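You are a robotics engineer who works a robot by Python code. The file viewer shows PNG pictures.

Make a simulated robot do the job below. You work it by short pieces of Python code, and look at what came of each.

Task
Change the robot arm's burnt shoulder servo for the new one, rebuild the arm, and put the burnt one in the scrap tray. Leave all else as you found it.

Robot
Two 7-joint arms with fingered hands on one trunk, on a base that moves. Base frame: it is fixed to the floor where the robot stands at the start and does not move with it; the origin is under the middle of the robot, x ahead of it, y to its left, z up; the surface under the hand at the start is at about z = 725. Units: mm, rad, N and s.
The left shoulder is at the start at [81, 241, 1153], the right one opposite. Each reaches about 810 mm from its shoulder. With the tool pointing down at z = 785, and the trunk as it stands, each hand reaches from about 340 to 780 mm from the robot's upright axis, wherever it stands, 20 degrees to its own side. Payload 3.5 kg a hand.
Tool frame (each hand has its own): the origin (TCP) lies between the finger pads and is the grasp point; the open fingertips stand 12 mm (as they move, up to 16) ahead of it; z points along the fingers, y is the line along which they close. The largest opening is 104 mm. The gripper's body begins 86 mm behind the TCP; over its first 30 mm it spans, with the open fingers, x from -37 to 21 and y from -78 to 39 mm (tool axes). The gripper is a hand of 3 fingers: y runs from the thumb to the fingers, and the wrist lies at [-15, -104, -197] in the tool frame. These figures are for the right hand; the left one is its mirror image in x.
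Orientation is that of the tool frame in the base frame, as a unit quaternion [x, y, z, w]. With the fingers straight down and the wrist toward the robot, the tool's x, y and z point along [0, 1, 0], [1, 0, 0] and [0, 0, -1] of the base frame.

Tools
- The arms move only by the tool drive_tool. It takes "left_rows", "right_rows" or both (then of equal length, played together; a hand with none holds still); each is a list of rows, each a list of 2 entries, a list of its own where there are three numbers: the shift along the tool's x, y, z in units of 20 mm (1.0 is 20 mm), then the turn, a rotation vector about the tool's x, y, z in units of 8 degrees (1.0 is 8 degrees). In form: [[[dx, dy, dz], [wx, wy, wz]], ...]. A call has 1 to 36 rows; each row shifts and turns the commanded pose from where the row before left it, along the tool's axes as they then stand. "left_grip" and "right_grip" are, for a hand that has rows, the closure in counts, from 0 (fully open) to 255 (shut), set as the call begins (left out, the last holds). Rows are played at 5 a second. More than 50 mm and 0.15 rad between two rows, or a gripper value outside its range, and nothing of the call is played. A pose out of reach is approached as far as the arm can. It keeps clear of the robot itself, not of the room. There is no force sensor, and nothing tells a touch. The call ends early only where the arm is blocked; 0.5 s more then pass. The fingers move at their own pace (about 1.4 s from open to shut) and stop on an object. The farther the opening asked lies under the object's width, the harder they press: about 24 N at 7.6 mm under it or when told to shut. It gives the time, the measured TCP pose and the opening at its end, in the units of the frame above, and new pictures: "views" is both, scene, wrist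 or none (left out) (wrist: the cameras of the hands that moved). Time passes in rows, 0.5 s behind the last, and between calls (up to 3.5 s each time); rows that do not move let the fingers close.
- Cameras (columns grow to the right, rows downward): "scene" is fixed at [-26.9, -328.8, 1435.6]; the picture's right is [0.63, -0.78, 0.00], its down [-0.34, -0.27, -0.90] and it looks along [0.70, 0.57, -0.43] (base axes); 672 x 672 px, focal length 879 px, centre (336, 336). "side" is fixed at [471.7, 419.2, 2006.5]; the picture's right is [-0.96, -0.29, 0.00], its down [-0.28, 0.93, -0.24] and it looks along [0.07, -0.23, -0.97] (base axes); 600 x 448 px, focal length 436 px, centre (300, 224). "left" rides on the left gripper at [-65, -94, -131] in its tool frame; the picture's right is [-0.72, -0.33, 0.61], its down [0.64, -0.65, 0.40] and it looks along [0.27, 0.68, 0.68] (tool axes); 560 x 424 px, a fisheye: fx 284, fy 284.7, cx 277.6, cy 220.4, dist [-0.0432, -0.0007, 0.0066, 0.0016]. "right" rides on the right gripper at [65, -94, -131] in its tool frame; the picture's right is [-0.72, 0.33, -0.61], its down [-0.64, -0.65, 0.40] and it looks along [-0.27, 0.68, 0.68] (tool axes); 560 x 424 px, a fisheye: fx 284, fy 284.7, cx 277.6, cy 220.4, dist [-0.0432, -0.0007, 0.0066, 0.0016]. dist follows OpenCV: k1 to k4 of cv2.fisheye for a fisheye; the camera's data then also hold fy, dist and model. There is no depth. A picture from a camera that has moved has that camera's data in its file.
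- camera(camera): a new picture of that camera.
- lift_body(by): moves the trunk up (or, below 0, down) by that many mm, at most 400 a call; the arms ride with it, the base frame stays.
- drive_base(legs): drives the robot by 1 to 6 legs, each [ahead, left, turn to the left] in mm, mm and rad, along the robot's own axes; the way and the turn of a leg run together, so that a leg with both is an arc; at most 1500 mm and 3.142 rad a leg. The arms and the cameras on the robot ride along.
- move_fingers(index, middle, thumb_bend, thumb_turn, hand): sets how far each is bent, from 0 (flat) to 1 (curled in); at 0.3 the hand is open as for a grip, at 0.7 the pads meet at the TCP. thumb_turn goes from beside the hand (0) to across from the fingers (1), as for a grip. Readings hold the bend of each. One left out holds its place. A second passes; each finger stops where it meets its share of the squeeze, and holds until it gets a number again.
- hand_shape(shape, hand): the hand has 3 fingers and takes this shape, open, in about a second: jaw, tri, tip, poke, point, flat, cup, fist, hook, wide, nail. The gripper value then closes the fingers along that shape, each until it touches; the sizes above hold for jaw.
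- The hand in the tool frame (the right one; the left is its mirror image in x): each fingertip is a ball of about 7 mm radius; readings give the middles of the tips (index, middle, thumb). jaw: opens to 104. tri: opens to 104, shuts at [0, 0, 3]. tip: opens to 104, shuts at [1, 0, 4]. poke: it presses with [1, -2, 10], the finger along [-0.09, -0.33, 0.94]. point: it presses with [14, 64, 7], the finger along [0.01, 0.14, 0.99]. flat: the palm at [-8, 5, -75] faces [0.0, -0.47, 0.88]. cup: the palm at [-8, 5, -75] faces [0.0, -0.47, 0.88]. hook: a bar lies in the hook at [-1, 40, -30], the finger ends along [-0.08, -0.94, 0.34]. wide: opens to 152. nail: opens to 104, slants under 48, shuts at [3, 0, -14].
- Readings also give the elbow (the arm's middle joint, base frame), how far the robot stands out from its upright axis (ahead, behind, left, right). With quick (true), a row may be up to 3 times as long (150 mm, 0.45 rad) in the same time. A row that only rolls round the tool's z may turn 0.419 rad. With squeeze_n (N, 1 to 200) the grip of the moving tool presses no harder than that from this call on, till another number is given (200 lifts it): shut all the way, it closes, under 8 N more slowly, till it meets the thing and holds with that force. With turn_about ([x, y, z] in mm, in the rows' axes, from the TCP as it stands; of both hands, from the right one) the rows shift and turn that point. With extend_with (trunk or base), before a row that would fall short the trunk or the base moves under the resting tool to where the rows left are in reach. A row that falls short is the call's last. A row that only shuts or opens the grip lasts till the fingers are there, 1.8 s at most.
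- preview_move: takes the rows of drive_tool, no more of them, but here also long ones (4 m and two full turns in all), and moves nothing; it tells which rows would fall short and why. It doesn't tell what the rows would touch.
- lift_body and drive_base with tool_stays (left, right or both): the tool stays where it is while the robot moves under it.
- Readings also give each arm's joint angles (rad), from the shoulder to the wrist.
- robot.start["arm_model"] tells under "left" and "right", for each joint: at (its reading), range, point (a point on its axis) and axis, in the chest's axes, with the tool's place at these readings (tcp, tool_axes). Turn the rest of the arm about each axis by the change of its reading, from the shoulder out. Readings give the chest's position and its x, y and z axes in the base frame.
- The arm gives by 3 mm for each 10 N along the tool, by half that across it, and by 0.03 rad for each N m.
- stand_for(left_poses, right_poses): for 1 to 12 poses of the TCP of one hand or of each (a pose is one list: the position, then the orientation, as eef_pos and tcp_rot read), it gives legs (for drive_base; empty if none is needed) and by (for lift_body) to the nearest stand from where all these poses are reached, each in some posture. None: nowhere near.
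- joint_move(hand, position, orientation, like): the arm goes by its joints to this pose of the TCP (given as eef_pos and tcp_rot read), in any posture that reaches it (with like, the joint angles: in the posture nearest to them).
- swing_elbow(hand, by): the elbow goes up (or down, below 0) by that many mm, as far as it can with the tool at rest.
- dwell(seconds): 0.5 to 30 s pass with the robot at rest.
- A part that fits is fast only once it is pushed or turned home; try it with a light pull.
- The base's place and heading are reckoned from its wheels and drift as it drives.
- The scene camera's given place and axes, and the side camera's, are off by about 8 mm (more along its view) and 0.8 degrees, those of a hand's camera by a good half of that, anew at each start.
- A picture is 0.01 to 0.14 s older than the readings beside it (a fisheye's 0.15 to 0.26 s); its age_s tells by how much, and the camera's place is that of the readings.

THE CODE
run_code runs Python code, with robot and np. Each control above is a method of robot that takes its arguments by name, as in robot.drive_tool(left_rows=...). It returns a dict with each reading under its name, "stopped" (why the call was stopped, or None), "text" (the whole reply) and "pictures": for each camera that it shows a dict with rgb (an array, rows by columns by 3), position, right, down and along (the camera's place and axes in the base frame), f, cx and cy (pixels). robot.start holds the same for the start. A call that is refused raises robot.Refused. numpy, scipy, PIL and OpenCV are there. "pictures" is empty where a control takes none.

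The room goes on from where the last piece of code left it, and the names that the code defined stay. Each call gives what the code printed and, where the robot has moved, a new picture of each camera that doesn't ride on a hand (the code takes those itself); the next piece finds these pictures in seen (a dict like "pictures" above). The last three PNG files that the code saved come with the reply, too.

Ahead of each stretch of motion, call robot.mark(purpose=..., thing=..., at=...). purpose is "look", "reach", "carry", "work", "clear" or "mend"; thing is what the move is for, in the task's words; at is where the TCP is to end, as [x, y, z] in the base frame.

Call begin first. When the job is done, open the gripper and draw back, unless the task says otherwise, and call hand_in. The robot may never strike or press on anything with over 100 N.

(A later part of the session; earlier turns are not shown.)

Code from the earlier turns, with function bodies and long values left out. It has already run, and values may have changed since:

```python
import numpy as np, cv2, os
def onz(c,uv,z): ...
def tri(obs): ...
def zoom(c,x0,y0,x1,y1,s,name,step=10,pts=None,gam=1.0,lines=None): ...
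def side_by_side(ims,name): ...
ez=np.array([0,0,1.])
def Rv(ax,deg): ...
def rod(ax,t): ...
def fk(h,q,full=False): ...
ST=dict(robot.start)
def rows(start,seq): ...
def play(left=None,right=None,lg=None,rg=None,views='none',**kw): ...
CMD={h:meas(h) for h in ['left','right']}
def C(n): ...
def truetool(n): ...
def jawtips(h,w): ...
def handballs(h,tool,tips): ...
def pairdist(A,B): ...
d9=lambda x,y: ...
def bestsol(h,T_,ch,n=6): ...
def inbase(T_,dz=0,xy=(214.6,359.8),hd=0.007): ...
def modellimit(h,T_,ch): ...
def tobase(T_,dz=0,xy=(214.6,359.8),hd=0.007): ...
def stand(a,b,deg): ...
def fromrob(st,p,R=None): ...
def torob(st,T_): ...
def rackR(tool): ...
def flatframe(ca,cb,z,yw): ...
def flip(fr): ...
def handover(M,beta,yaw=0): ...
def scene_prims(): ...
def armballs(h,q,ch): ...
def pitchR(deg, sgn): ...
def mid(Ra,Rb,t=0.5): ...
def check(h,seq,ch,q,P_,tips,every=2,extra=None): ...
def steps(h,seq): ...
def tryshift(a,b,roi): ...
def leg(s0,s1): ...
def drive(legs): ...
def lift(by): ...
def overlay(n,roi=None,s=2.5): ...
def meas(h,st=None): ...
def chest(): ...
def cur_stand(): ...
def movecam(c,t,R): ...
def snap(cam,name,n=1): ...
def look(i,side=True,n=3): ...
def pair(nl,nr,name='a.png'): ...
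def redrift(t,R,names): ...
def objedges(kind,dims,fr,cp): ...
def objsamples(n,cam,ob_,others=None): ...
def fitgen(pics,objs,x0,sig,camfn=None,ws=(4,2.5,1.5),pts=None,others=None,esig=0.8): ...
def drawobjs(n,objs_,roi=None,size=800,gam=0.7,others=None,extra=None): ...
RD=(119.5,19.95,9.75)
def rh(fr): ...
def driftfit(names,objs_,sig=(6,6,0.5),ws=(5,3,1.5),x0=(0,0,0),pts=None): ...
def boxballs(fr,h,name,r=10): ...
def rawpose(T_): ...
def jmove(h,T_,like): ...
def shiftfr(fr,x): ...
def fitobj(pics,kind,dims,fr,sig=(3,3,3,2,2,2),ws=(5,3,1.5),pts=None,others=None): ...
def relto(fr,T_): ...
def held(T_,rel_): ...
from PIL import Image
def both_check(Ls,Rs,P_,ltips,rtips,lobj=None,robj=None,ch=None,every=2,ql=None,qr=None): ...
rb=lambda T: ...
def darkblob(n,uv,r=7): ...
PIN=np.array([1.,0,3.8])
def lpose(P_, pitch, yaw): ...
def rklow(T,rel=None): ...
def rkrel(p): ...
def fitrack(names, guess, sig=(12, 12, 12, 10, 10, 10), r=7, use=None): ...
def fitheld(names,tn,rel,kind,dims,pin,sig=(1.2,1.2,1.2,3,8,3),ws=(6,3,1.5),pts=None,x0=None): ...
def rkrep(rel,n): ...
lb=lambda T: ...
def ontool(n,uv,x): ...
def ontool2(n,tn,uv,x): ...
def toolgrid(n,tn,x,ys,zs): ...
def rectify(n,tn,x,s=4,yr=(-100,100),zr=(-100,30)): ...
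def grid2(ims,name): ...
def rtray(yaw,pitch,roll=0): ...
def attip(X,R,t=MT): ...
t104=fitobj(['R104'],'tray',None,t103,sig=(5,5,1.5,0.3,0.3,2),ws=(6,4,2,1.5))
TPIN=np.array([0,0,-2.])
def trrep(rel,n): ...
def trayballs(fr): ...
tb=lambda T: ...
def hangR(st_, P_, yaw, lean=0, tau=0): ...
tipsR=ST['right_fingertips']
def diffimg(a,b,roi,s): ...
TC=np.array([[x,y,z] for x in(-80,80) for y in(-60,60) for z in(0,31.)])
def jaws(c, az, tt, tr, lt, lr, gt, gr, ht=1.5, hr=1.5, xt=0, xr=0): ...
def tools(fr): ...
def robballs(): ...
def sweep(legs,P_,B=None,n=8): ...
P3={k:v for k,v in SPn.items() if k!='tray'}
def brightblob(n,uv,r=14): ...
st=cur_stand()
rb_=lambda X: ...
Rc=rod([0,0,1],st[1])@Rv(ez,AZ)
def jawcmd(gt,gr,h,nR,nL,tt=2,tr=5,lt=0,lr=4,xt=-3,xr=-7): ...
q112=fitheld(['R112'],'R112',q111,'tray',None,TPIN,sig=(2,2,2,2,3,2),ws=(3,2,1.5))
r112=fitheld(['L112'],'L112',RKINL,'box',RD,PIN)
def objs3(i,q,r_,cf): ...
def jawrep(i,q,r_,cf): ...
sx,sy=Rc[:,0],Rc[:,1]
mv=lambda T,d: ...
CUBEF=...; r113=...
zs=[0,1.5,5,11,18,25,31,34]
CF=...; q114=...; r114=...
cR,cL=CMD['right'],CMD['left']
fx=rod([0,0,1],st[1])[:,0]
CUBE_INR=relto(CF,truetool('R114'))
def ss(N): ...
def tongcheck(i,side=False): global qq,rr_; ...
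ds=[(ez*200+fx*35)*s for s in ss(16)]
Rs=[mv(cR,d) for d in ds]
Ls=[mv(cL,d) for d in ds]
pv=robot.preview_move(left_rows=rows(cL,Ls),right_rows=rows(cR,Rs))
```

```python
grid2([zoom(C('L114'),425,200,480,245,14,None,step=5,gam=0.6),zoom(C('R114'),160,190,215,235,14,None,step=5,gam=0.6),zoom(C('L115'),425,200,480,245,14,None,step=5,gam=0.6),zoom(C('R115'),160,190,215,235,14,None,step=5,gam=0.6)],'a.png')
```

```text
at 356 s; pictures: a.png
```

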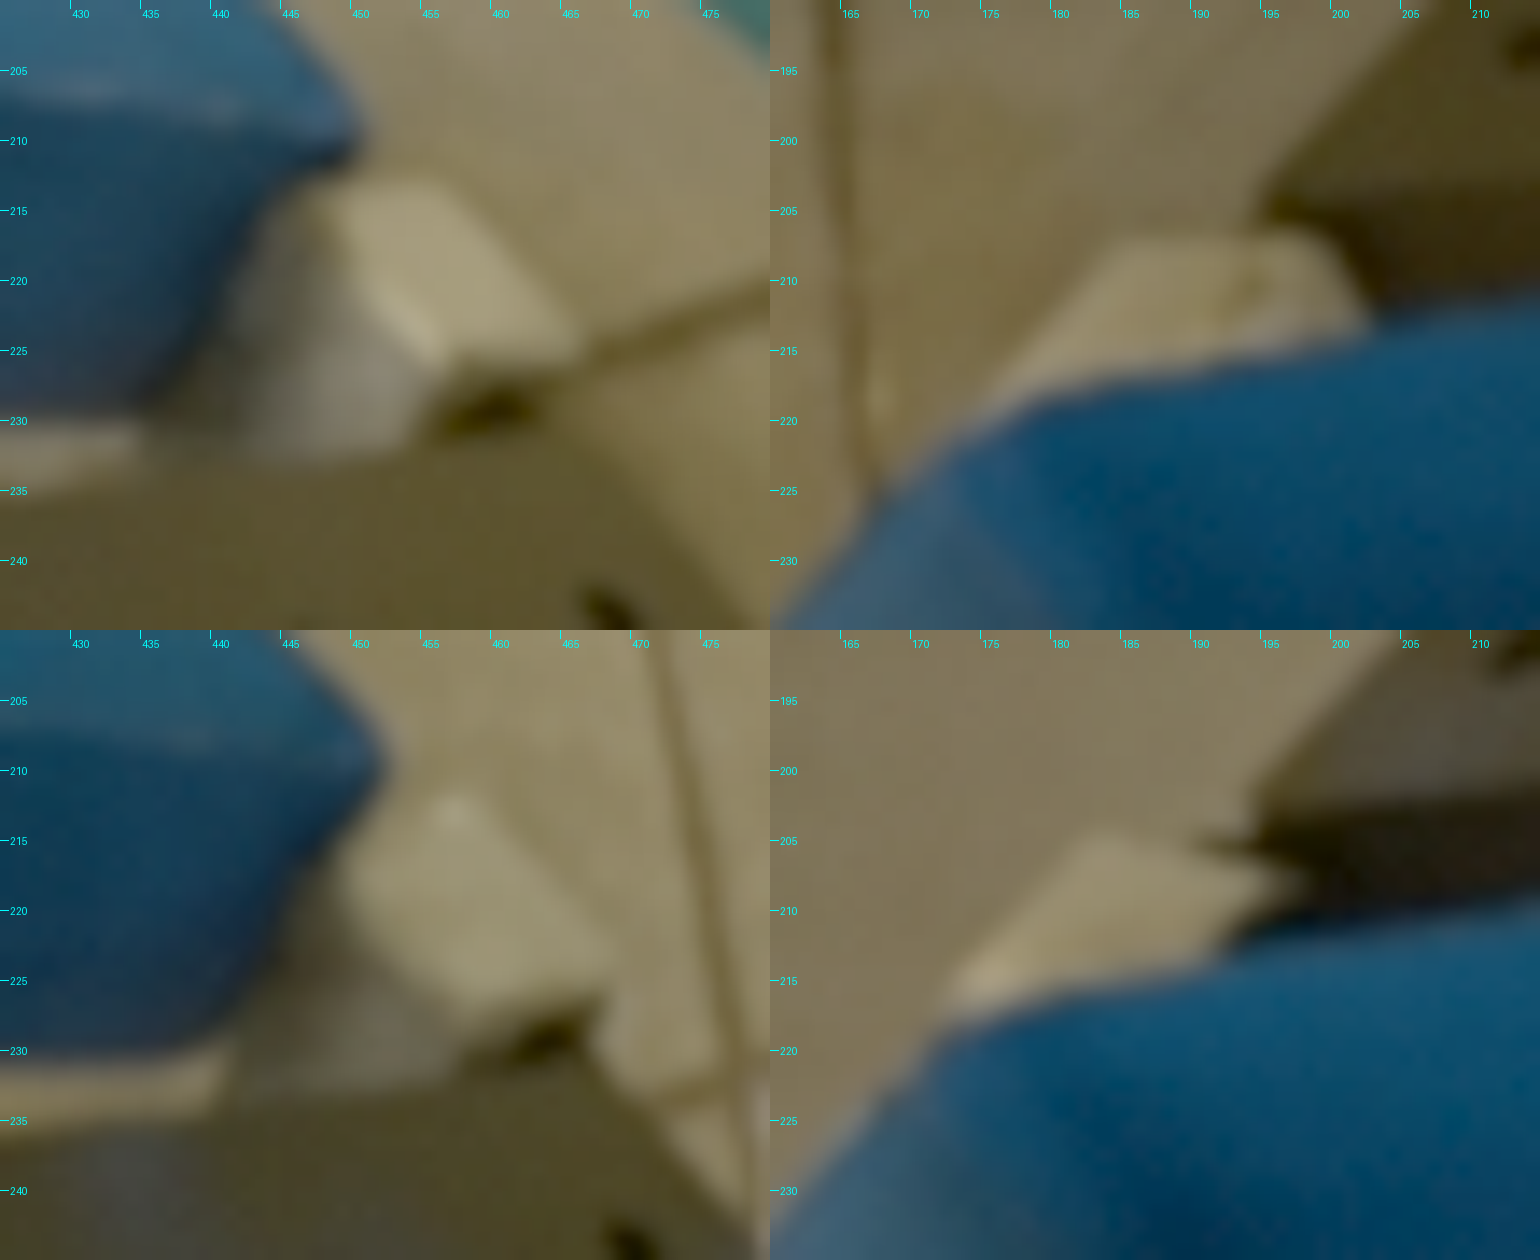

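```python
def inrack(i,r_,prs):
    f=held(truetool('L%d'%i),r_); ft=held(truetool('R%d'%i),qq); out=[]
    for a_,b_ in prs:
        X,res=tri([(C('L%d'%i),a_),(C('R%d'%i),b_)]); out.append(X); print(i,'rack frame',((X-f[0])@f[1]).round(1),'tray frame',((X-ft[0])@ft[1]).round(1),res)
    v=out[1]-out[0]; print('tilt',np.degrees(np.arctan2(v@fx,v[2])).round(1),np.linalg.norm(v).round(1))
inrack(114,r114,[((467,225),(184,207.3)),((456,226.5),(199.5,206.5))])
inrack(115,rr_,[((469.3,222.8),(183,204)),((458.5,227.7),(198.5,208)),((457.7,211),(172.3,215.5))])
```

```text
114 rack frame [130.3  27.6  10.6] tray frame [85.4 82.  26.5] [array([ 0.3, -0.3]), array([0.3, 0.3])]
114 rack frame [105.4  27.6   9.6] tray frame [60.5 82.6 23.9] [array([ 0.1, -0.1]), array([0.1, 0.1])]
tilt 6.2 25.0
115 rack frame [127.5  27.4  14.6] tray frame [82.2 81.2 31.7] [array([ 0.1, -0.1]), array([0.1, 0.1])]
115 rack frame [107.4  27.1   7.9] tray frame [62.7 81.7 23.7] [array([-0.6,  0.6]), array([-0.6, -0.6])]
115 rack frame [127.1  48.5  14.3] tray frame [81.5 60.1 31.9] [array([ 0.3, -0.3]), array([0.3, 0.3])]
tilt 22.5 21.1
at 356 s; pictures: none, as the robot has not moved
```

```python
cL=CMD['left']; fL=held(truetool('L115'),rr_); Xc=fL[0]+fL[1]@[114,20,0]; pin=cL[0]+cL[1]@PIN
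def lmod(T,twist,wind,Xc):
    pin=T[0]+T[1]@PIN; D=Rv(sx,-wind); T=(pin+D@(T[0]-pin),D@T[1]); D=Rv(-fL[1][:,0],twist); return Xc+D@(T[0]-Xc),D@T[1]
Ls=[lmod(cL,-7*s,2.2*w,Xc) for s,w in((0,0.4),(0.15,0.8),(0.45,1),(0.8,1),(1,1),(1,1))]
print(steps('left',Ls),pairdist(handballs('left',Ls[-1],jawtips('left',34)),handballs('right',CMD['right'],ST['right_fingertips'])))
pv=robot.preview_move(left_rows=rows(cL,Ls)); print(pv['text'][:60])
if pv['text'].startswith('every row'):
    r=play(left=Ls); tongcheck(116)
    grid2([zoom(C('L115'),425,200,480,245,12,None,step=5,gam=0.6),zoom(C('R115'),160,190,215,235,12,None,step=5,gam=0.6),zoom(C('L116'),425,200,480,245,12,None,step=5,gam=0.6),zoom(C('R116'),160,190,215,235,12,None,step=5,gam=0.6)],'a.png')
```

```text
(np.float64(0.9), np.float64(0.043)) (25, 'index', 'middle')
every row is in reach
left fingertips at the last pose, as n
t 357.1 stopped None
left loc [-866.96 -445.39  459.9 ] err(loc) [ 0.16  0.32 -1.15] rot err deg [-0.23 -0.32  0.04] w 33.4 tips [[-6.4, 21.8, 3.0], [9.8, 24.1, 4.0], [-0.2, -26.1, 2.5]] q [0.656, 0.644, -1.408, 2.189, -0.213, -0.689, -0.124] el [-525. -698.  644.]
fit [ 0.56  0.16 -0.18  0.06  1.23  0.1 ] sd [0.44 0.42 0.38 0.22 0.2  0.2 ] n 91 med 0.23
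p 24.4 yaw 2.0 twist 1.5 tips [[-66.4, 62.4, 27.7], [-71.0, 62.9, 12.4], [-74.1, -66.1, 19.9]] o [ 9.9  3.8 72.2]
fit [-0.22  0.23  0.29  1.39 -0.45  1.99] sd [0.44 0.47 0.61 0.4  0.21 0.55] n 93 med 0.11
p 37.1 yaw -5.5 twist 0.4 tips [[-97.7, 24.2, 9.4], [-106.8, 25.8, -4.1], [-97.2, -23.8, 4.4]] low 236.6
tray jaw corners [[7.1, -11.5, -10.8], [-23.9, -11.4, -10.3]] rack jaw corners [[0.4, 16.1, -6.5], [-18.8, 19.0, -5.1]] low 234.8 236.6
at 357 s; pictures: scene, side, b.png, a.png
```

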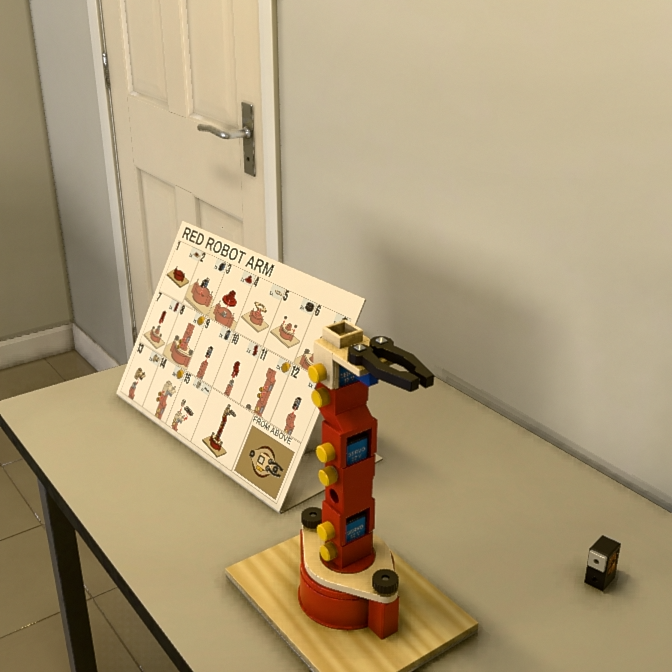

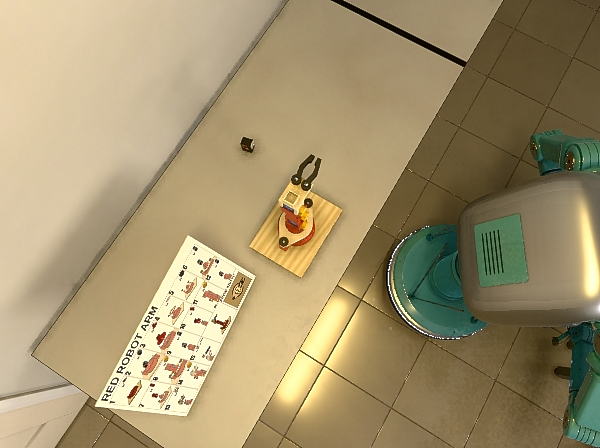

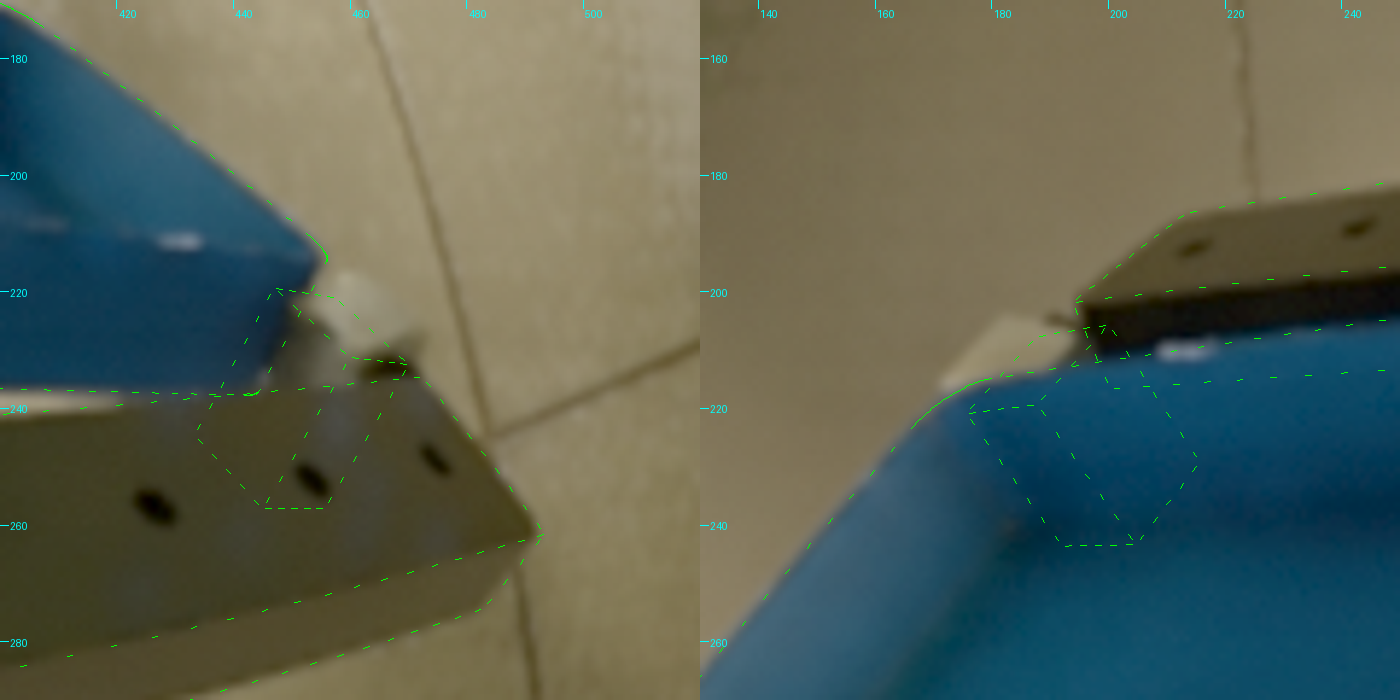

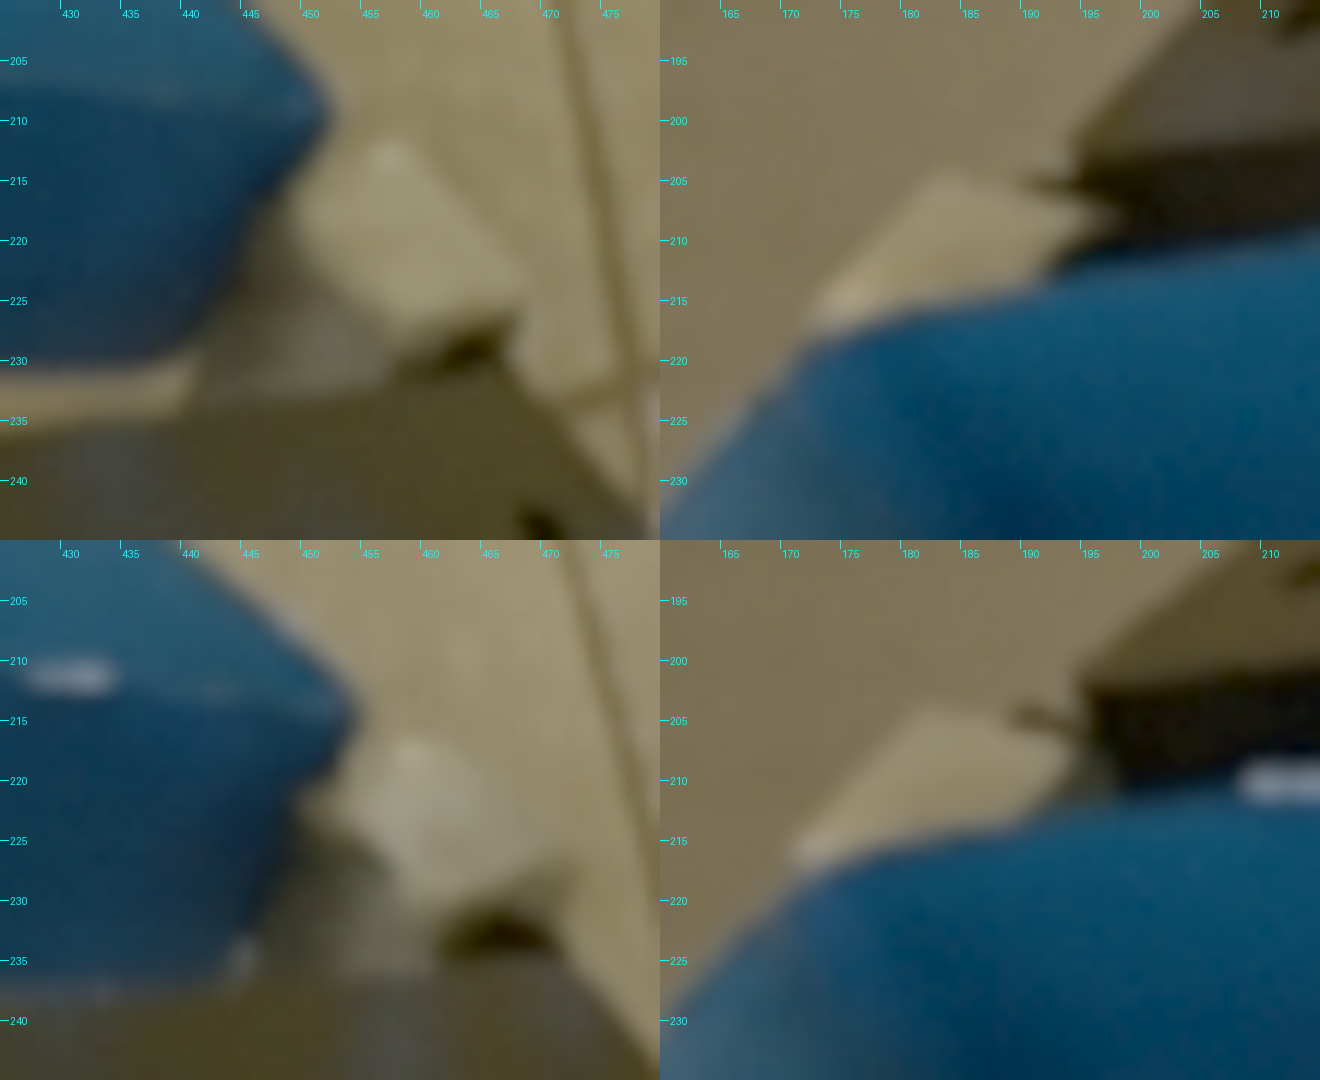

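```python
cR,cL=CMD['right'],CMD['left']
ds=[(-ez*208-fx*25)*s for s in ss(15)]
Rs=[mv(cR,d) for d in ds]; Ls=[mv(cL,d) for d in ds]
pv=robot.preview_move(left_rows=rows(cL,Ls),right_rows=rows(cR,Rs)); print(pv['text'][:60])
if pv['text'].startswith('every row'):
    robot.mark(purpose='mend',thing='fallen camera cube: set it down to seat it better in the tongs',at=list(map(float,Rs[-1][0])))
    r=play(left=Ls,right=Rs); tongcheck(117)
    grid2([zoom(C('L116'),425,200,480,245,12,None,step=5,gam=0.6),zoom(C('R116'),160,190,215,235,12,None,step=5,gam=0.6),zoom(C('L117'),425,200,480,245,12,None,step=5,gam=0.6),zoom(C('R117'),160,190,215,235,12,None,step=5,gam=0.6)],'a.png')
```

```text
every row is in reach
left fingertips at the last pose, as n
t 360.6 stopped None
left loc [-846.   -429.73  251.7 ] err(loc) [ 1.03  1.11 -1.35] rot err deg [ 0.45 -0.2  -0.05] w 32.9 tips [[-6.4, 21.8, 3.0], [10.7, 23.2, 4.0], [0.3, -26.5, 2.7]] q [0.309, 0.267, -0.988, 1.227, -0.642, 0.086, -0.112] el [-511. -563.  601.]
right loc [-909.73 -333.34  178.4 ] err(loc) [ 0.55 -0.18 -2.36] rot err deg [-0.05  0.09 -0.13] w 117.4 tips [[5.3, 64.5, -1.0], [-10.1, 65.8, 0.7], [0.0, -64.4, -2.1]] q [0.585, 0.468, -1.398, 1.04, 0.386, 0.084, -0.75] el [-950.  -81.  616.]
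fit [ 0.21  0.38  0.09 -0.07  0.85  0.36] sd [0.45 0.4  0.39 0.21 0.2  0.2 ] n 93 med 0.25
p 24.0 yaw 2.2 twist 1.7 tips [[-66.3, 62.1, 28.3], [-70.9, 64.1, 13.6], [-74.5, -66.3, 20.1]] o [ 9.1  4.2 72.5]
fit [ 0.4  -0.35  0.39 -1.27  0.37 -0.09] sd [0.48 0.47 0.63 0.52 0.22 0.74] n 87 med 0.14
p 36.3 yaw -2.1 twist 0.4 tips [[-96.2, 24.7, 10.0], [-105.6, 25.9, -4.4], [-98.6, -23.7, 4.4]] low 28.3
tray jaw corners [[8.7, -10.7, -10.6], [-22.3, -10.6, -10.3]] rack jaw corners [[0.2, 0.1, -4.2], [-19.1, 3.0, -3.0]] low 27.0 28.3
at 361 s; pictures: scene, side, b.png, a.png
```

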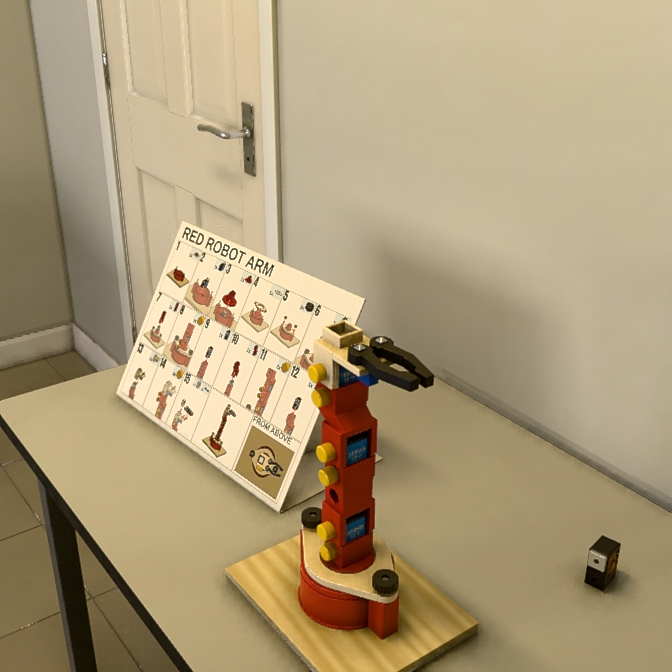

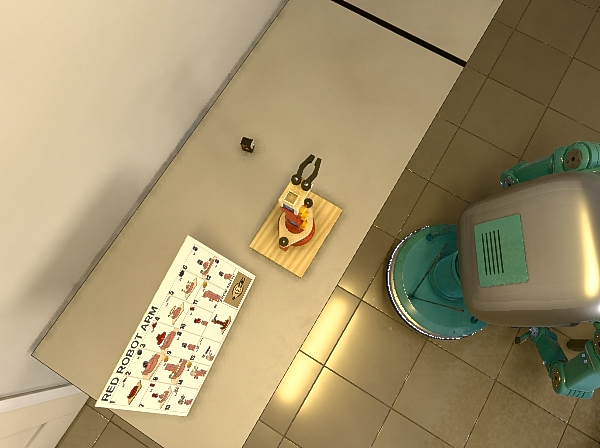

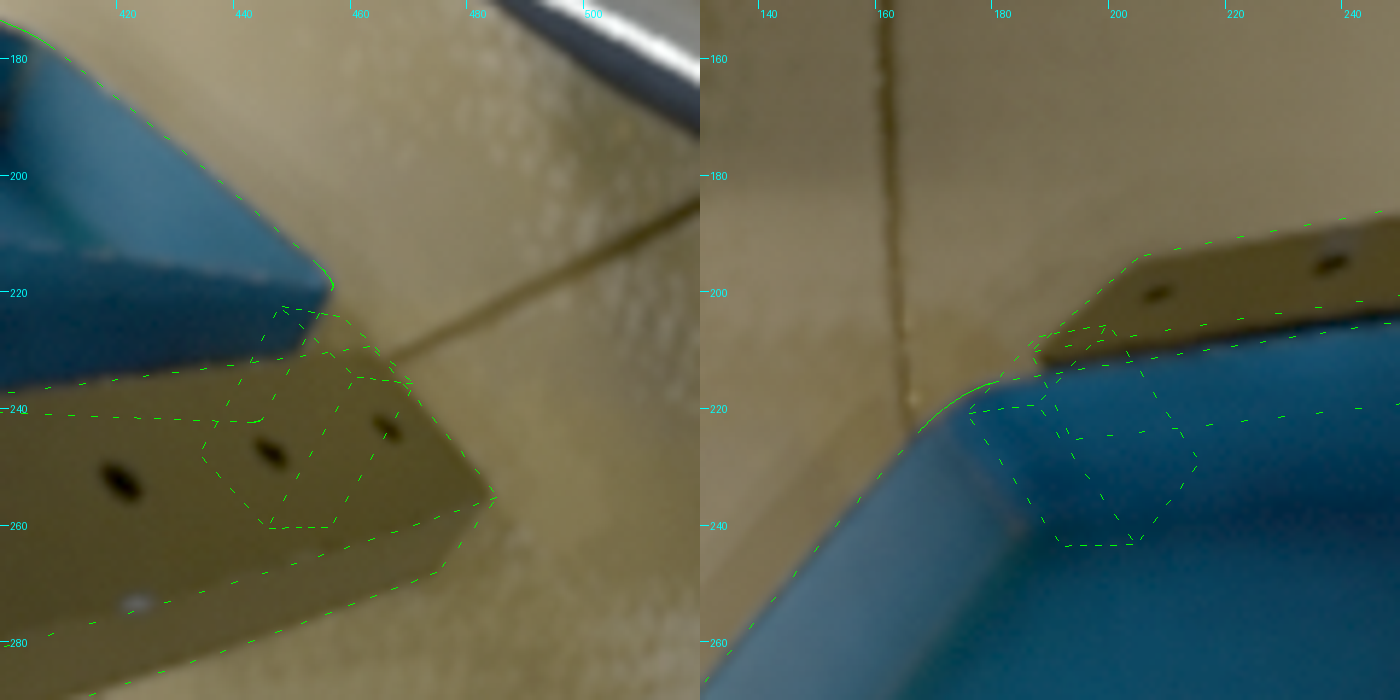

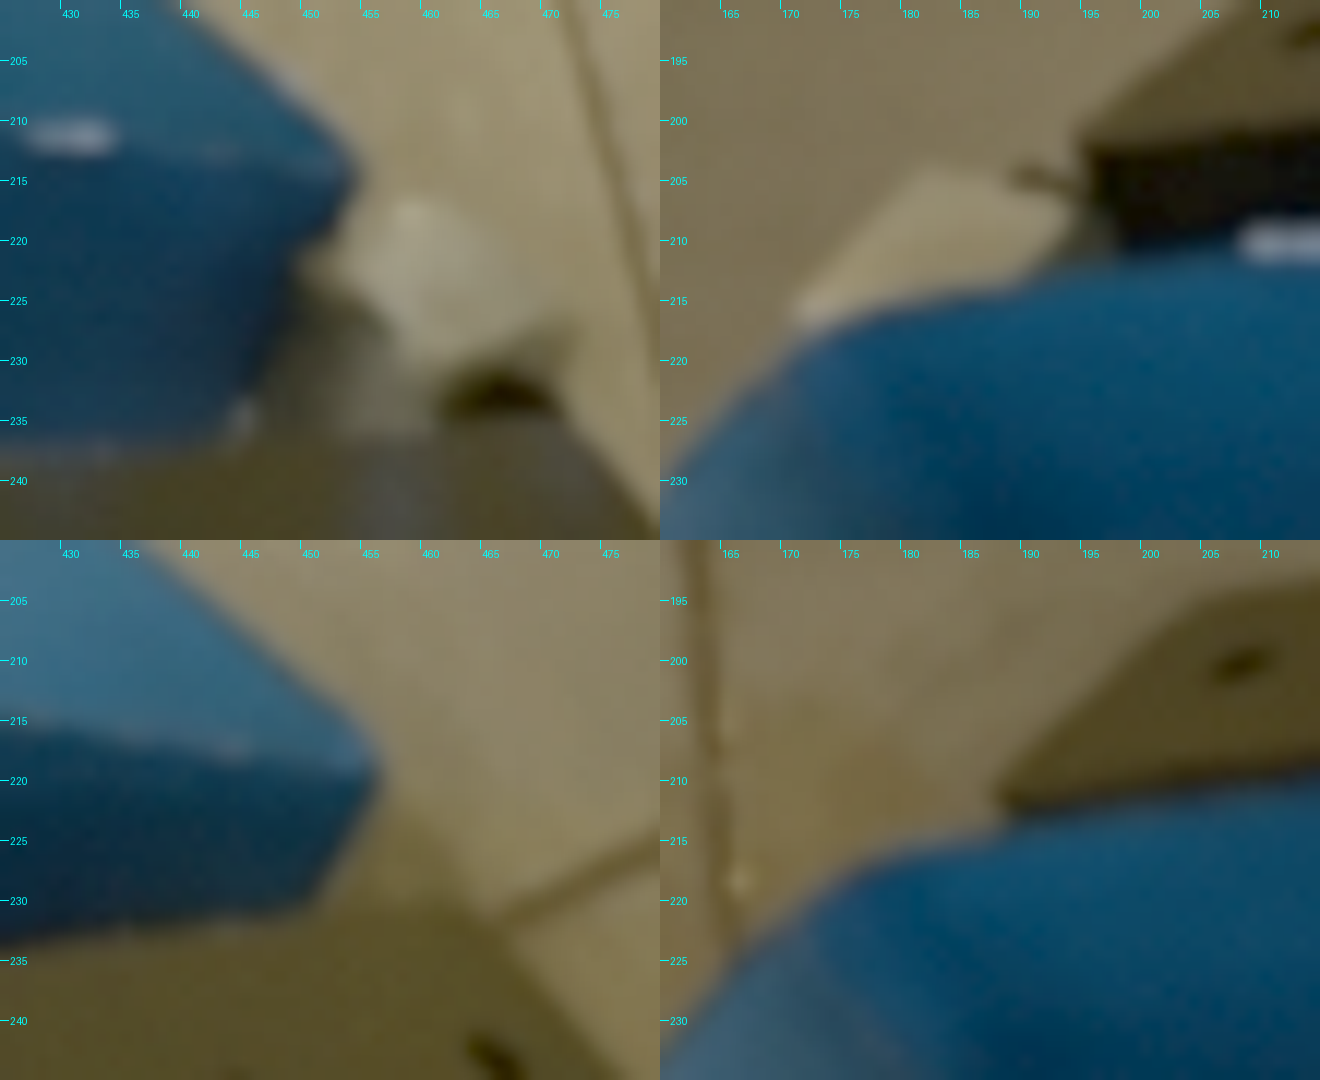

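```python
g=lambda n:Image.fromarray((255*(C(n)['rgb']/255.)**0.7).astype(np.uint8)).resize((1008,763),Image.LANCZOS)
g('L117').save('a.png'); g('R117').save('b.png')
```

```text
at 361 s; pictures: a.png, b.png
```

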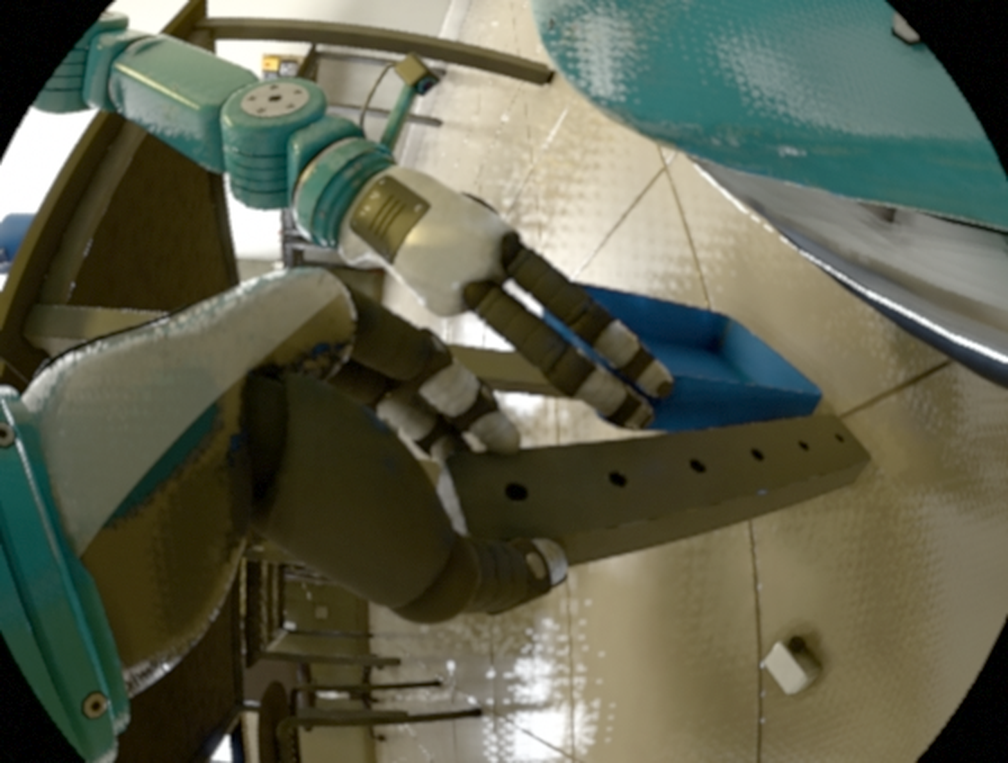

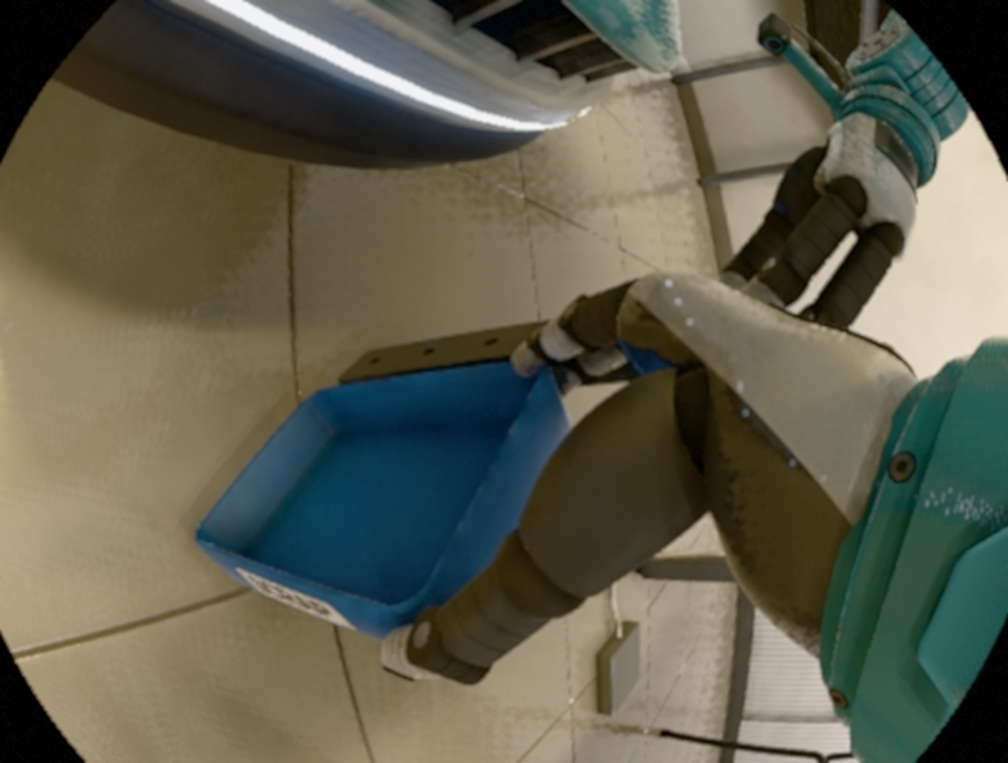

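```python
zoom(C('L117'),410,340,470,400,14,'a.png',step=5,gam=0.7)
c=C('L117'); print(rb_(onz(c,(439,370),11)),rb_(c['position']))
# height of the base's top, from the screw seen in two pictures
u1,u2=(435.5,80.5),(475,80); X,res=tri([(C('L112'),u1),(C('L113'),u2)]); print('screw',rb_(X),res,rb_(C('L112')['position']),rb_(C('L113')['position']))
X,res=tri([(C('L111'),(408.5,46.5)),(C('R111'),(273,37.5))]); print('screw',rb_(X),res)
X,res=tri([(C('L112'),u1),(C('R110'),(137,122))]); print('screw',rb_(X),res)
```

```text
[472.8   37.42  11.  ] [225.83  94.04 307.26]
screw [200.37  57.46 261.63] [array([-0.4, -2.8]), array([0.5, 4.1])] [201.53  90.73 295.24] [203.19  77.6  288.25]
screw [198.82 -66.89 265.22] [array([-0. ,  0.1]), array([-0. , -0.1])]
screw [197.06 -18.2  184.11] [array([ 1.3, -3.1]), array([0.6, 1. ])]
at 361 s; pictures: a.png
```

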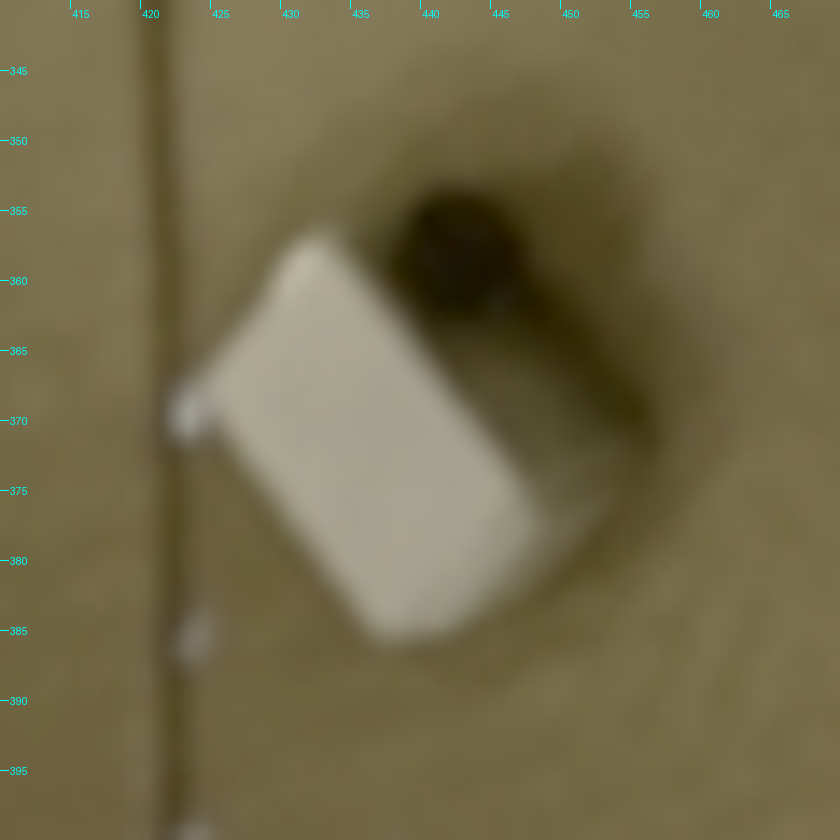

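```python
c=C('L117'); P4=np.array([rb_(onz(c,uv,21.7)) for uv in((432.5,356),(423.5,367.5),(436.5,386.5),(448.5,377))]); print(P4.round(1),P4.mean(0))
ax=(P4[2]+P4[3]-P4[0]-P4[1])/2; print(np.linalg.norm(ax),np.degrees(np.arctan2(ax[1],ax[0])),np.linalg.norm(P4[0]-P4[1]),np.linalg.norm(P4[2]-P4[3]),'lens',rb_(onz(c,(442.5,358),11)))
# wall thickness: look at the rim close up
side_by_side([zoom(C('R104'),190,300,270,370,10,None,step=5,gam=0.8),zoom(C('R101'),150,190,230,270,9,None,step=5,gam=0.8)],'a.png')
cam=C('R104')
for uv in((200,331),(200,333),(200,335),(228,339),(228,341),(228,343)): print(uv,((onz(cam,uv,t104[0][2]+31)-t104[0])@t104[1]).round(1))
```

```text
[[463.1  17.7  21.7]
 [485.5  22.5  21.7]
 [479.3  56.6  21.7]
 [455.3  55.5  21.7]] [470.82  38.08  21.7 ]
36.64105220498388 100.98086320072403 22.89457808679821 24.049987633285713 lens [458.74  26.8   11.  ]
(200, 331) [-45.  -58.4  31.2]
(200, 333) [-45.8 -59.6  31.2]
(200, 335) [-46.5 -60.7  31.2]
(228, 339) [-65.1 -59.1  31.2]
(228, 341) [-65.7 -60.1  31.2]
(228, 343) [-66.2 -61.2  31.2]
at 361 s; pictures: a.png
```

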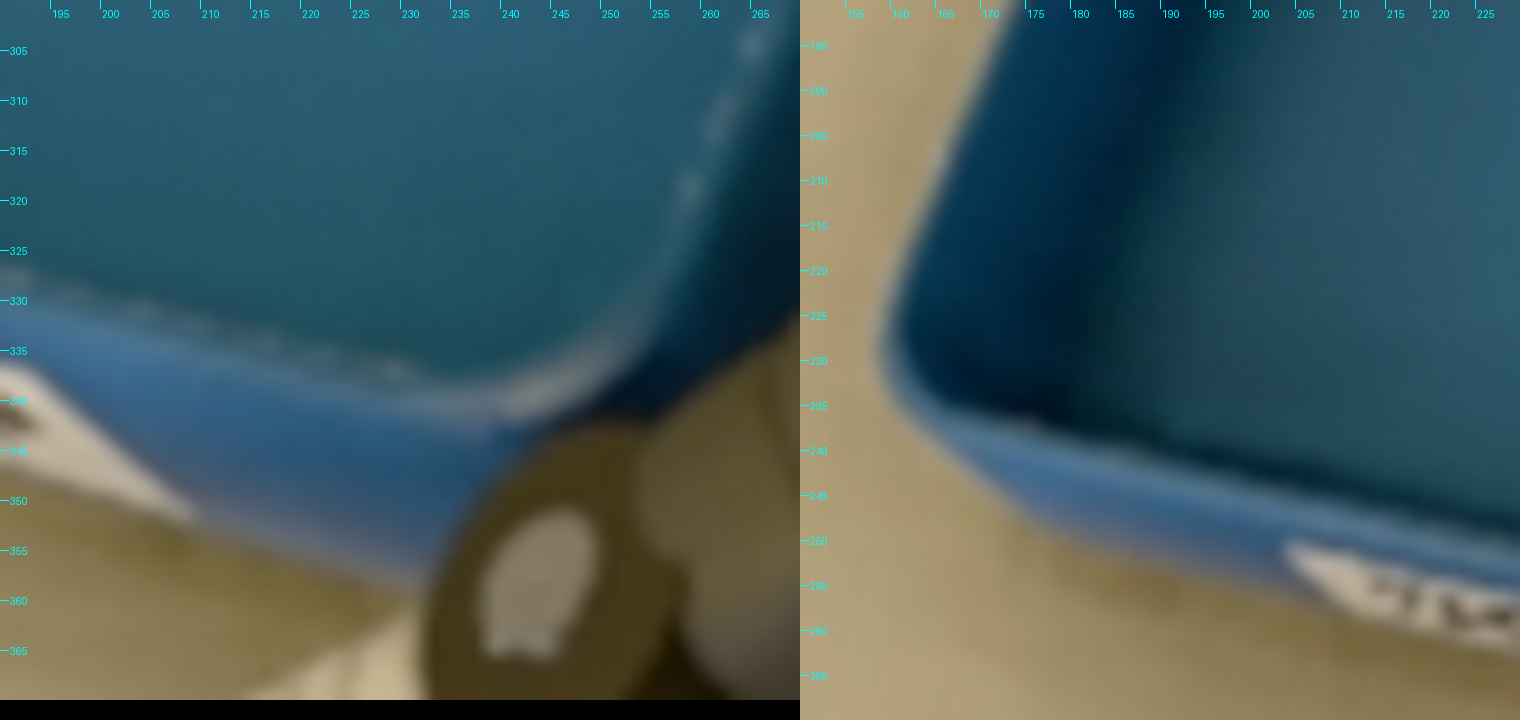

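```python
TRINR=((qq[0]+q114[0])/2,mid(qq[1],q114[1])); RKINL=((rr_[0]+r112[0])/2,mid(rr_[1],r112[1],0.3))
CHL=torob(st,chest()); print(CHL[0])
def pan(c,az,gap,yo=33,lt=-2,tt=1.5,h=0):
    Rz=Rv(ez,az); R0=Rz@Rv([1,0,0],-tt)@Rv([0,1,0],lt); Rf=R0@np.c_[[0,0,-1.],[0,1.,0],[-1.,0,0]]
    o=np.array([c[0],c[1],0.])+Rz@[11.3+gap,0,0]-Rf@[80,yo,31]; low=(o+TC@Rf.T)[:,2].min(); return o+ez*(h-low),Rf
def broom(c,az,x,z0,tr,lr,yo=19):
    Rz=Rv(ez,az); R0=Rz@Rv([1,0,0],-tr)@Rv([0,1,0],lr); Rf=R0@np.c_[[0,0,-1.],[0,-1.,0],[-1.,0,0]]
    return np.array([c[0],c[1],z0])+Rz@[x,yo,0]-Rf@[119.5,-20,-9.75],Rf
def basedist(B): r_=np.hypot(B[0][:,0],B[0][:,1])-240; z=B[0][:,2]-265; return round(float((np.hypot(np.maximum(r_,0),np.maximum(z,0))+np.minimum(np.maximum(r_,z),0)-B[1]).min()))
cat=lambda L:(np.vstack([b[0] for b in L]),np.concatenate([b[1] for b in L]),sum([list(b[2]) for b in L],[]))
tipsR=ST['right_fingertips']; tipsL=ST['left_fingertips']
for c_ in((400,-90),(420,-110),(390,-120)):
  for tr,lr in((12,-12),(17,-7),(20,-5),(22,0),(15,-12)):
    TR_,TL_=tools((pan(c_,0,0),broom(c_,0,-11.3,13,tr,lr))); TL2=(TL_[0]+[32,0,12],TL_[1]); TL0=(TL_[0]+[-15,0,0],TL_[1])
    Rb=handballs('right',TR_,tipsR)
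    print(c_,(tr,lr),'reach',modellimit('right',TR_,CHL),modellimit('left',TL_,CHL),'hands',pairdist(cat([handballs('left',TL2,tipsL),lb(TL2)]),Rb),'rack-tray',pairdist(lb((TL_[0]+[18,0,10],TL_[1])),tb(TR_))[0],'base',basedist(handballs('left',TL0,tipsL)),basedist(Rb))
```

```text
Traceback (most recent call last):
  File "code290", line 1, in <module>
    TRINR=((qq[0]+q114[0])/2,mid(qq[1],q114[1])); RKINL=((rr_[0]+r112[0])/2,mid(rr_[1],r112[1],0.3))
                             ~~~^^^^^^^^^^^^^^^
  File "code205", line 5, in mid
    def mid(Ra,Rb,t=0.5): return Slerp([0,1],Rot.from_matrix(np.array([Ra,Rb])))([t]).as_matrix()[0]
                                             ~~~~~~~~~~~~~~~^^^^^^^^^^^^^^^^^^^
ValueError: Non-positive determinant (left-handed or null coordinate frame) in rotation matrix 0: [[ 0.41 -0.04  0.91]
 [ 0.04  1.    0.03]
 [ 0.91 -0.02 -0.41]].
at 361 s; pictures: none, as the robot has not moved
```

```python
TRINR=((qq[0]+q114[0])/2,qq[1]); RKINL=((rr_[0]+r112[0])/2,mid(rr_[1],r112[1],0.3))
CHL=torob(st,chest()); print(CHL[0])
def pan(c,az,gap,yo=33,lt=-2,tt=1.5,h=0):
    Rz=Rv(ez,az); R0=Rz@Rv([1,0,0],-tt)@Rv([0,1,0],lt); Rf=R0@np.c_[[0,0,-1.],[0,1.,0],[-1.,0,0]]
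    o=np.array([c[0],c[1],0.])+Rz@[11.3+gap,0,0]-Rf@[80,yo,31]; low=(o+TC@Rf.T)[:,2].min(); return o+ez*(h-low),Rf
def broom(c,az,x,z0,tr,lr,yo=19):
    Rz=Rv(ez,az); R0=Rz@Rv([1,0,0],-tr)@Rv([0,1,0],lr); Rf=R0@np.c_[[0,0,-1.],[0,-1.,0],[-1.,0,0]]
    return np.array([c[0],c[1],z0])+Rz@[x,yo,0]-Rf@[119.5,-20,-9.75],Rf
def basedist(B): r_=np.hypot(B[0][:,0],B[0][:,1])-240; z=B[0][:,2]-265; return round(float((np.hypot(np.maximum(r_,0),np.maximum(z,0))+np.minimum(np.maximum(r_,z),0)-B[1]).min()))
cat=lambda L:(np.vstack([b[0] for b in L]),np.concatenate([b[1] for b in L]),sum([list(b[2]) for b in L],[]))
tipsR=ST['right_fingertips']; tipsL=ST['left_fingertips']
for c_ in((400,-90),(420,-110),(390,-120)):
  for tr,lr in((12,-12),(17,-7),(20,-5),(22,0),(15,-12)):
    TR_,TL_=tools((pan(c_,0,0),broom(c_,0,-11.3,13,tr,lr))); TL2=(TL_[0]+[32,0,12],TL_[1]); TL0=(TL_[0]+[-15,0,0],TL_[1])
    Rb=handballs('right',TR_,tipsR)
    print(c_,(tr,lr),'reach',modellimit('right',TR_,CHL),modellimit('left',TL_,CHL),'hands',pairdist(cat([handballs('left',TL2,tipsL),lb(TL2)]),Rb),'rack-tray',pairdist(lb((TL_[0]+[18,0,10],TL_[1])),tb(TR_))[0],'base',basedist(handballs('left',TL0,tipsL)),basedist(Rb))
```

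```text
[173.08   0.97 905.6 ]
(400, -90) (12, -12) reach -8 -6 hands (-12, 'rack', 'index') rack-tray 5 base -43 110
(400, -90) (17, -7) reach -8 -13 hands (-18, 'rack', 'index') rack-tray 4 base -39 110
(400, -90) (20, -5) reach -8 -10 hands (-17, 'rack', 'index') rack-tray 4 base -37 110
(400, -90) (22, 0) reach -8 -13 hands (-12, 'rack', 'index') rack-tray 1 base -9 110
(400, -90) (15, -12) reach -8 -1 hands (-13, 'rack', 'index') rack-tray 5 base -50 110
(420, -110) (12, -12) reach -2 0 hands (-12, 'rack', 'index') rack-tray 5 base -43 138
(420, -110) (17, -7) reach -2 -7 hands (-18, 'rack', 'index') rack-tray 4 base -39 138
(420, -110) (20, -5) reach -2 -4 hands (-17, 'rack', 'index') rack-tray 4 base -28 138
(420, -110) (22, 0) reach -2 -6 hands (-12, 'rack', 'index') rack-tray 1 base 0 138
(420, -110) (15, -12) reach -2 4 hands (-13, 'rack', 'index') rack-tray 5 base -50 138
(390, -120) (12, -12) reach -11 3 hands (-12, 'rack', 'index') rack-tray 5 base -43 121
(390, -120) (17, -7) reach -11 -6 hands (-18, 'rack', 'index') rack-tray 4 base -39 121
(390, -120) (20, -5) reach -11 -5 hands (-17, 'rack', 'index') rack-tray 4 base -42 121
(390, -120) (22, 0) reach -11 -9 hands (-12, 'rack', 'index') rack-tray 1 base -31 121
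(390, -120) (15, -12) reach -11 7 hands (-13, 'rack', 'index') rack-tray 5 base -50 121
at 361 s; pictures: none, as the robot has not moved
```

```python
from scipy.optimize import differential_evolution
SH={h:CHL[0]+CHL[1]@fk(h,np.zeros(7)+[0,0,0,0.1,0,0,0],True)[2][1] for h in CMD}
def wrist(h,T): return T[0]+T[1]@[-15 if h=='right' else 15,-104,-197]
TR_,TL_=tools((pan((400,-90),0,0),broom((400,-90),0,-11.3,13,17,-7)))
LM={'right':np.linalg.norm(wrist('right',TR_)-SH['right'])+8*0.95,'left':np.linalg.norm(wrist('left',TL_)-SH['left'])+13*0.95}; print(SH,LM)
def slack(h,T): return LM[h]-np.linalg.norm(wrist(h,T)-SH[h])
def broom2(c,az,x,z0,back,side,mode,yo,tw=0):
    # push direction +x (turned by az); back: top leans away from the tray; side: top leans to +y; mode 'flat': underside pushes, 'edge': the +y side pushes
    Rz=Rv(ez,az); R0=Rz@Rv([1,0,0],-side)@Rv([0,1,0],-back)@Rv(ez,tw)
    if mode=='flat': Rf=R0@np.c_[[0,0,-1.],[0,-1.,0],[-1.,0,0]]; cp=[119.5,0,-9.75]
    else: Rf=R0@np.c_[[0,0,-1.],[1.,0,0],[0,-1.,0]]; cp=[119.5,20,0]
    return np.array([c[0],c[1],z0])+Rz@[x,yo,0]-Rf@cp,Rf
def conf(v,mode,verbose=False):
    cx,cy,az,back,side=v; c_=(cx,cy); u=Rv(ez,az)[:,0]
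    TR_,TL_=tools((pan(c_,az,0),broom2(c_,az,-11.3,16,back,side,mode,9 if mode=='edge' else 2)))
    adv=26 if mode=='edge' else 36
    TL2=(TL_[0]+u*adv+ez*12,TL_[1]); TL0=(TL_[0]-u*15,TL_[1]); Rb=handballs('right',TR_,tipsR); rk=lb((TL_[0]+u*22+ez*12,TL_[1]))
    m=[slack('right',TR_),slack('left',TL0),pairdist(cat([handballs('left',TL2,tipsL),rk]),Rb)[0],basedist(handballs('left',TL0,tipsL))-5,basedist(Rb)-5]
    if verbose: print(mode,np.round(v),np.round(m))
    return -min(m)+0.1*(abs(back)+abs(side))
for mode in('edge','flat'):
    res=differential_evolution(conf,[(300,480),(-200,60),(-130,40),(-5,25),(0,25)],args=(mode,),maxiter=25,popsize=10,seed=1,polish=False); conf(res.x,mode,True)
for az in(-90,-70,-50):
    res=differential_evolution(lambda v:conf([v[0],v[1],az,v[2],v[3]],'edge'),[(300,480),(-200,60),(-5,25),(0,25)],maxiter=15,popsize=10,seed=1,polish=False); v=res.x; conf([v[0],v[1],az,v[2],v[3]],'edge',True)
```

```text
{'left': array([190.69, 241.47, 896.12]), 'right': array([ 190.69, -239.53,  896.12])} {'right': np.float64(583.6264640114051), 'left': np.float64(583.3005466542995)}
edge [ 407. -159.  -50.   13.   24.] [21. 23. 23. 21. 24.]
flat [427. -73. -20.  16.  10.] [ 7.  7.  6. 10. 62.]
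edge [ 397. -165.  -90.   16.    9.] [ 9.  8.  8. 44.  8.]
edge [ 420. -159.  -70.   16.   15.] [14. 14. 14. 24. 17.]
edge [ 400. -167.  -50.   12.   25.] [23. 22. 22. 22. 24.]
at 361 s; pictures: none, as the robot has not moved
```

```python
for az in(-20,-30,-40):
    res=differential_evolution(lambda v:conf([v[0],v[1],az,v[2],v[3]],'edge'),[(300,480),(-200,60),(-5,25),(0,32)],maxiter=15,popsize=10,seed=1,polish=False); v=res.x; conf([v[0],v[1],az,v[2],v[3]],'edge',True)
side_by_side([zoom(C('L110'),0,0,260,424,2.2,None,step=20,gam=0.5),zoom(C('L111'),0,0,260,424,2.2,None,step=20,gam=0.5),zoom(C('L115'),0,0,260,424,2.2,None,step=20,gam=0.5)],'a.png')
```

```text
edge [ 341. -125.  -20.    2.   32.] [26. 44. 26. 35. 27.]
edge [ 338. -167.  -30.    7.   31.] [28. 29. 28. 28. 28.]
edge [ 366. -176.  -40.    5.   31.] [27. 26. 26. 35. 26.]
at 361 s; pictures: a.png
```

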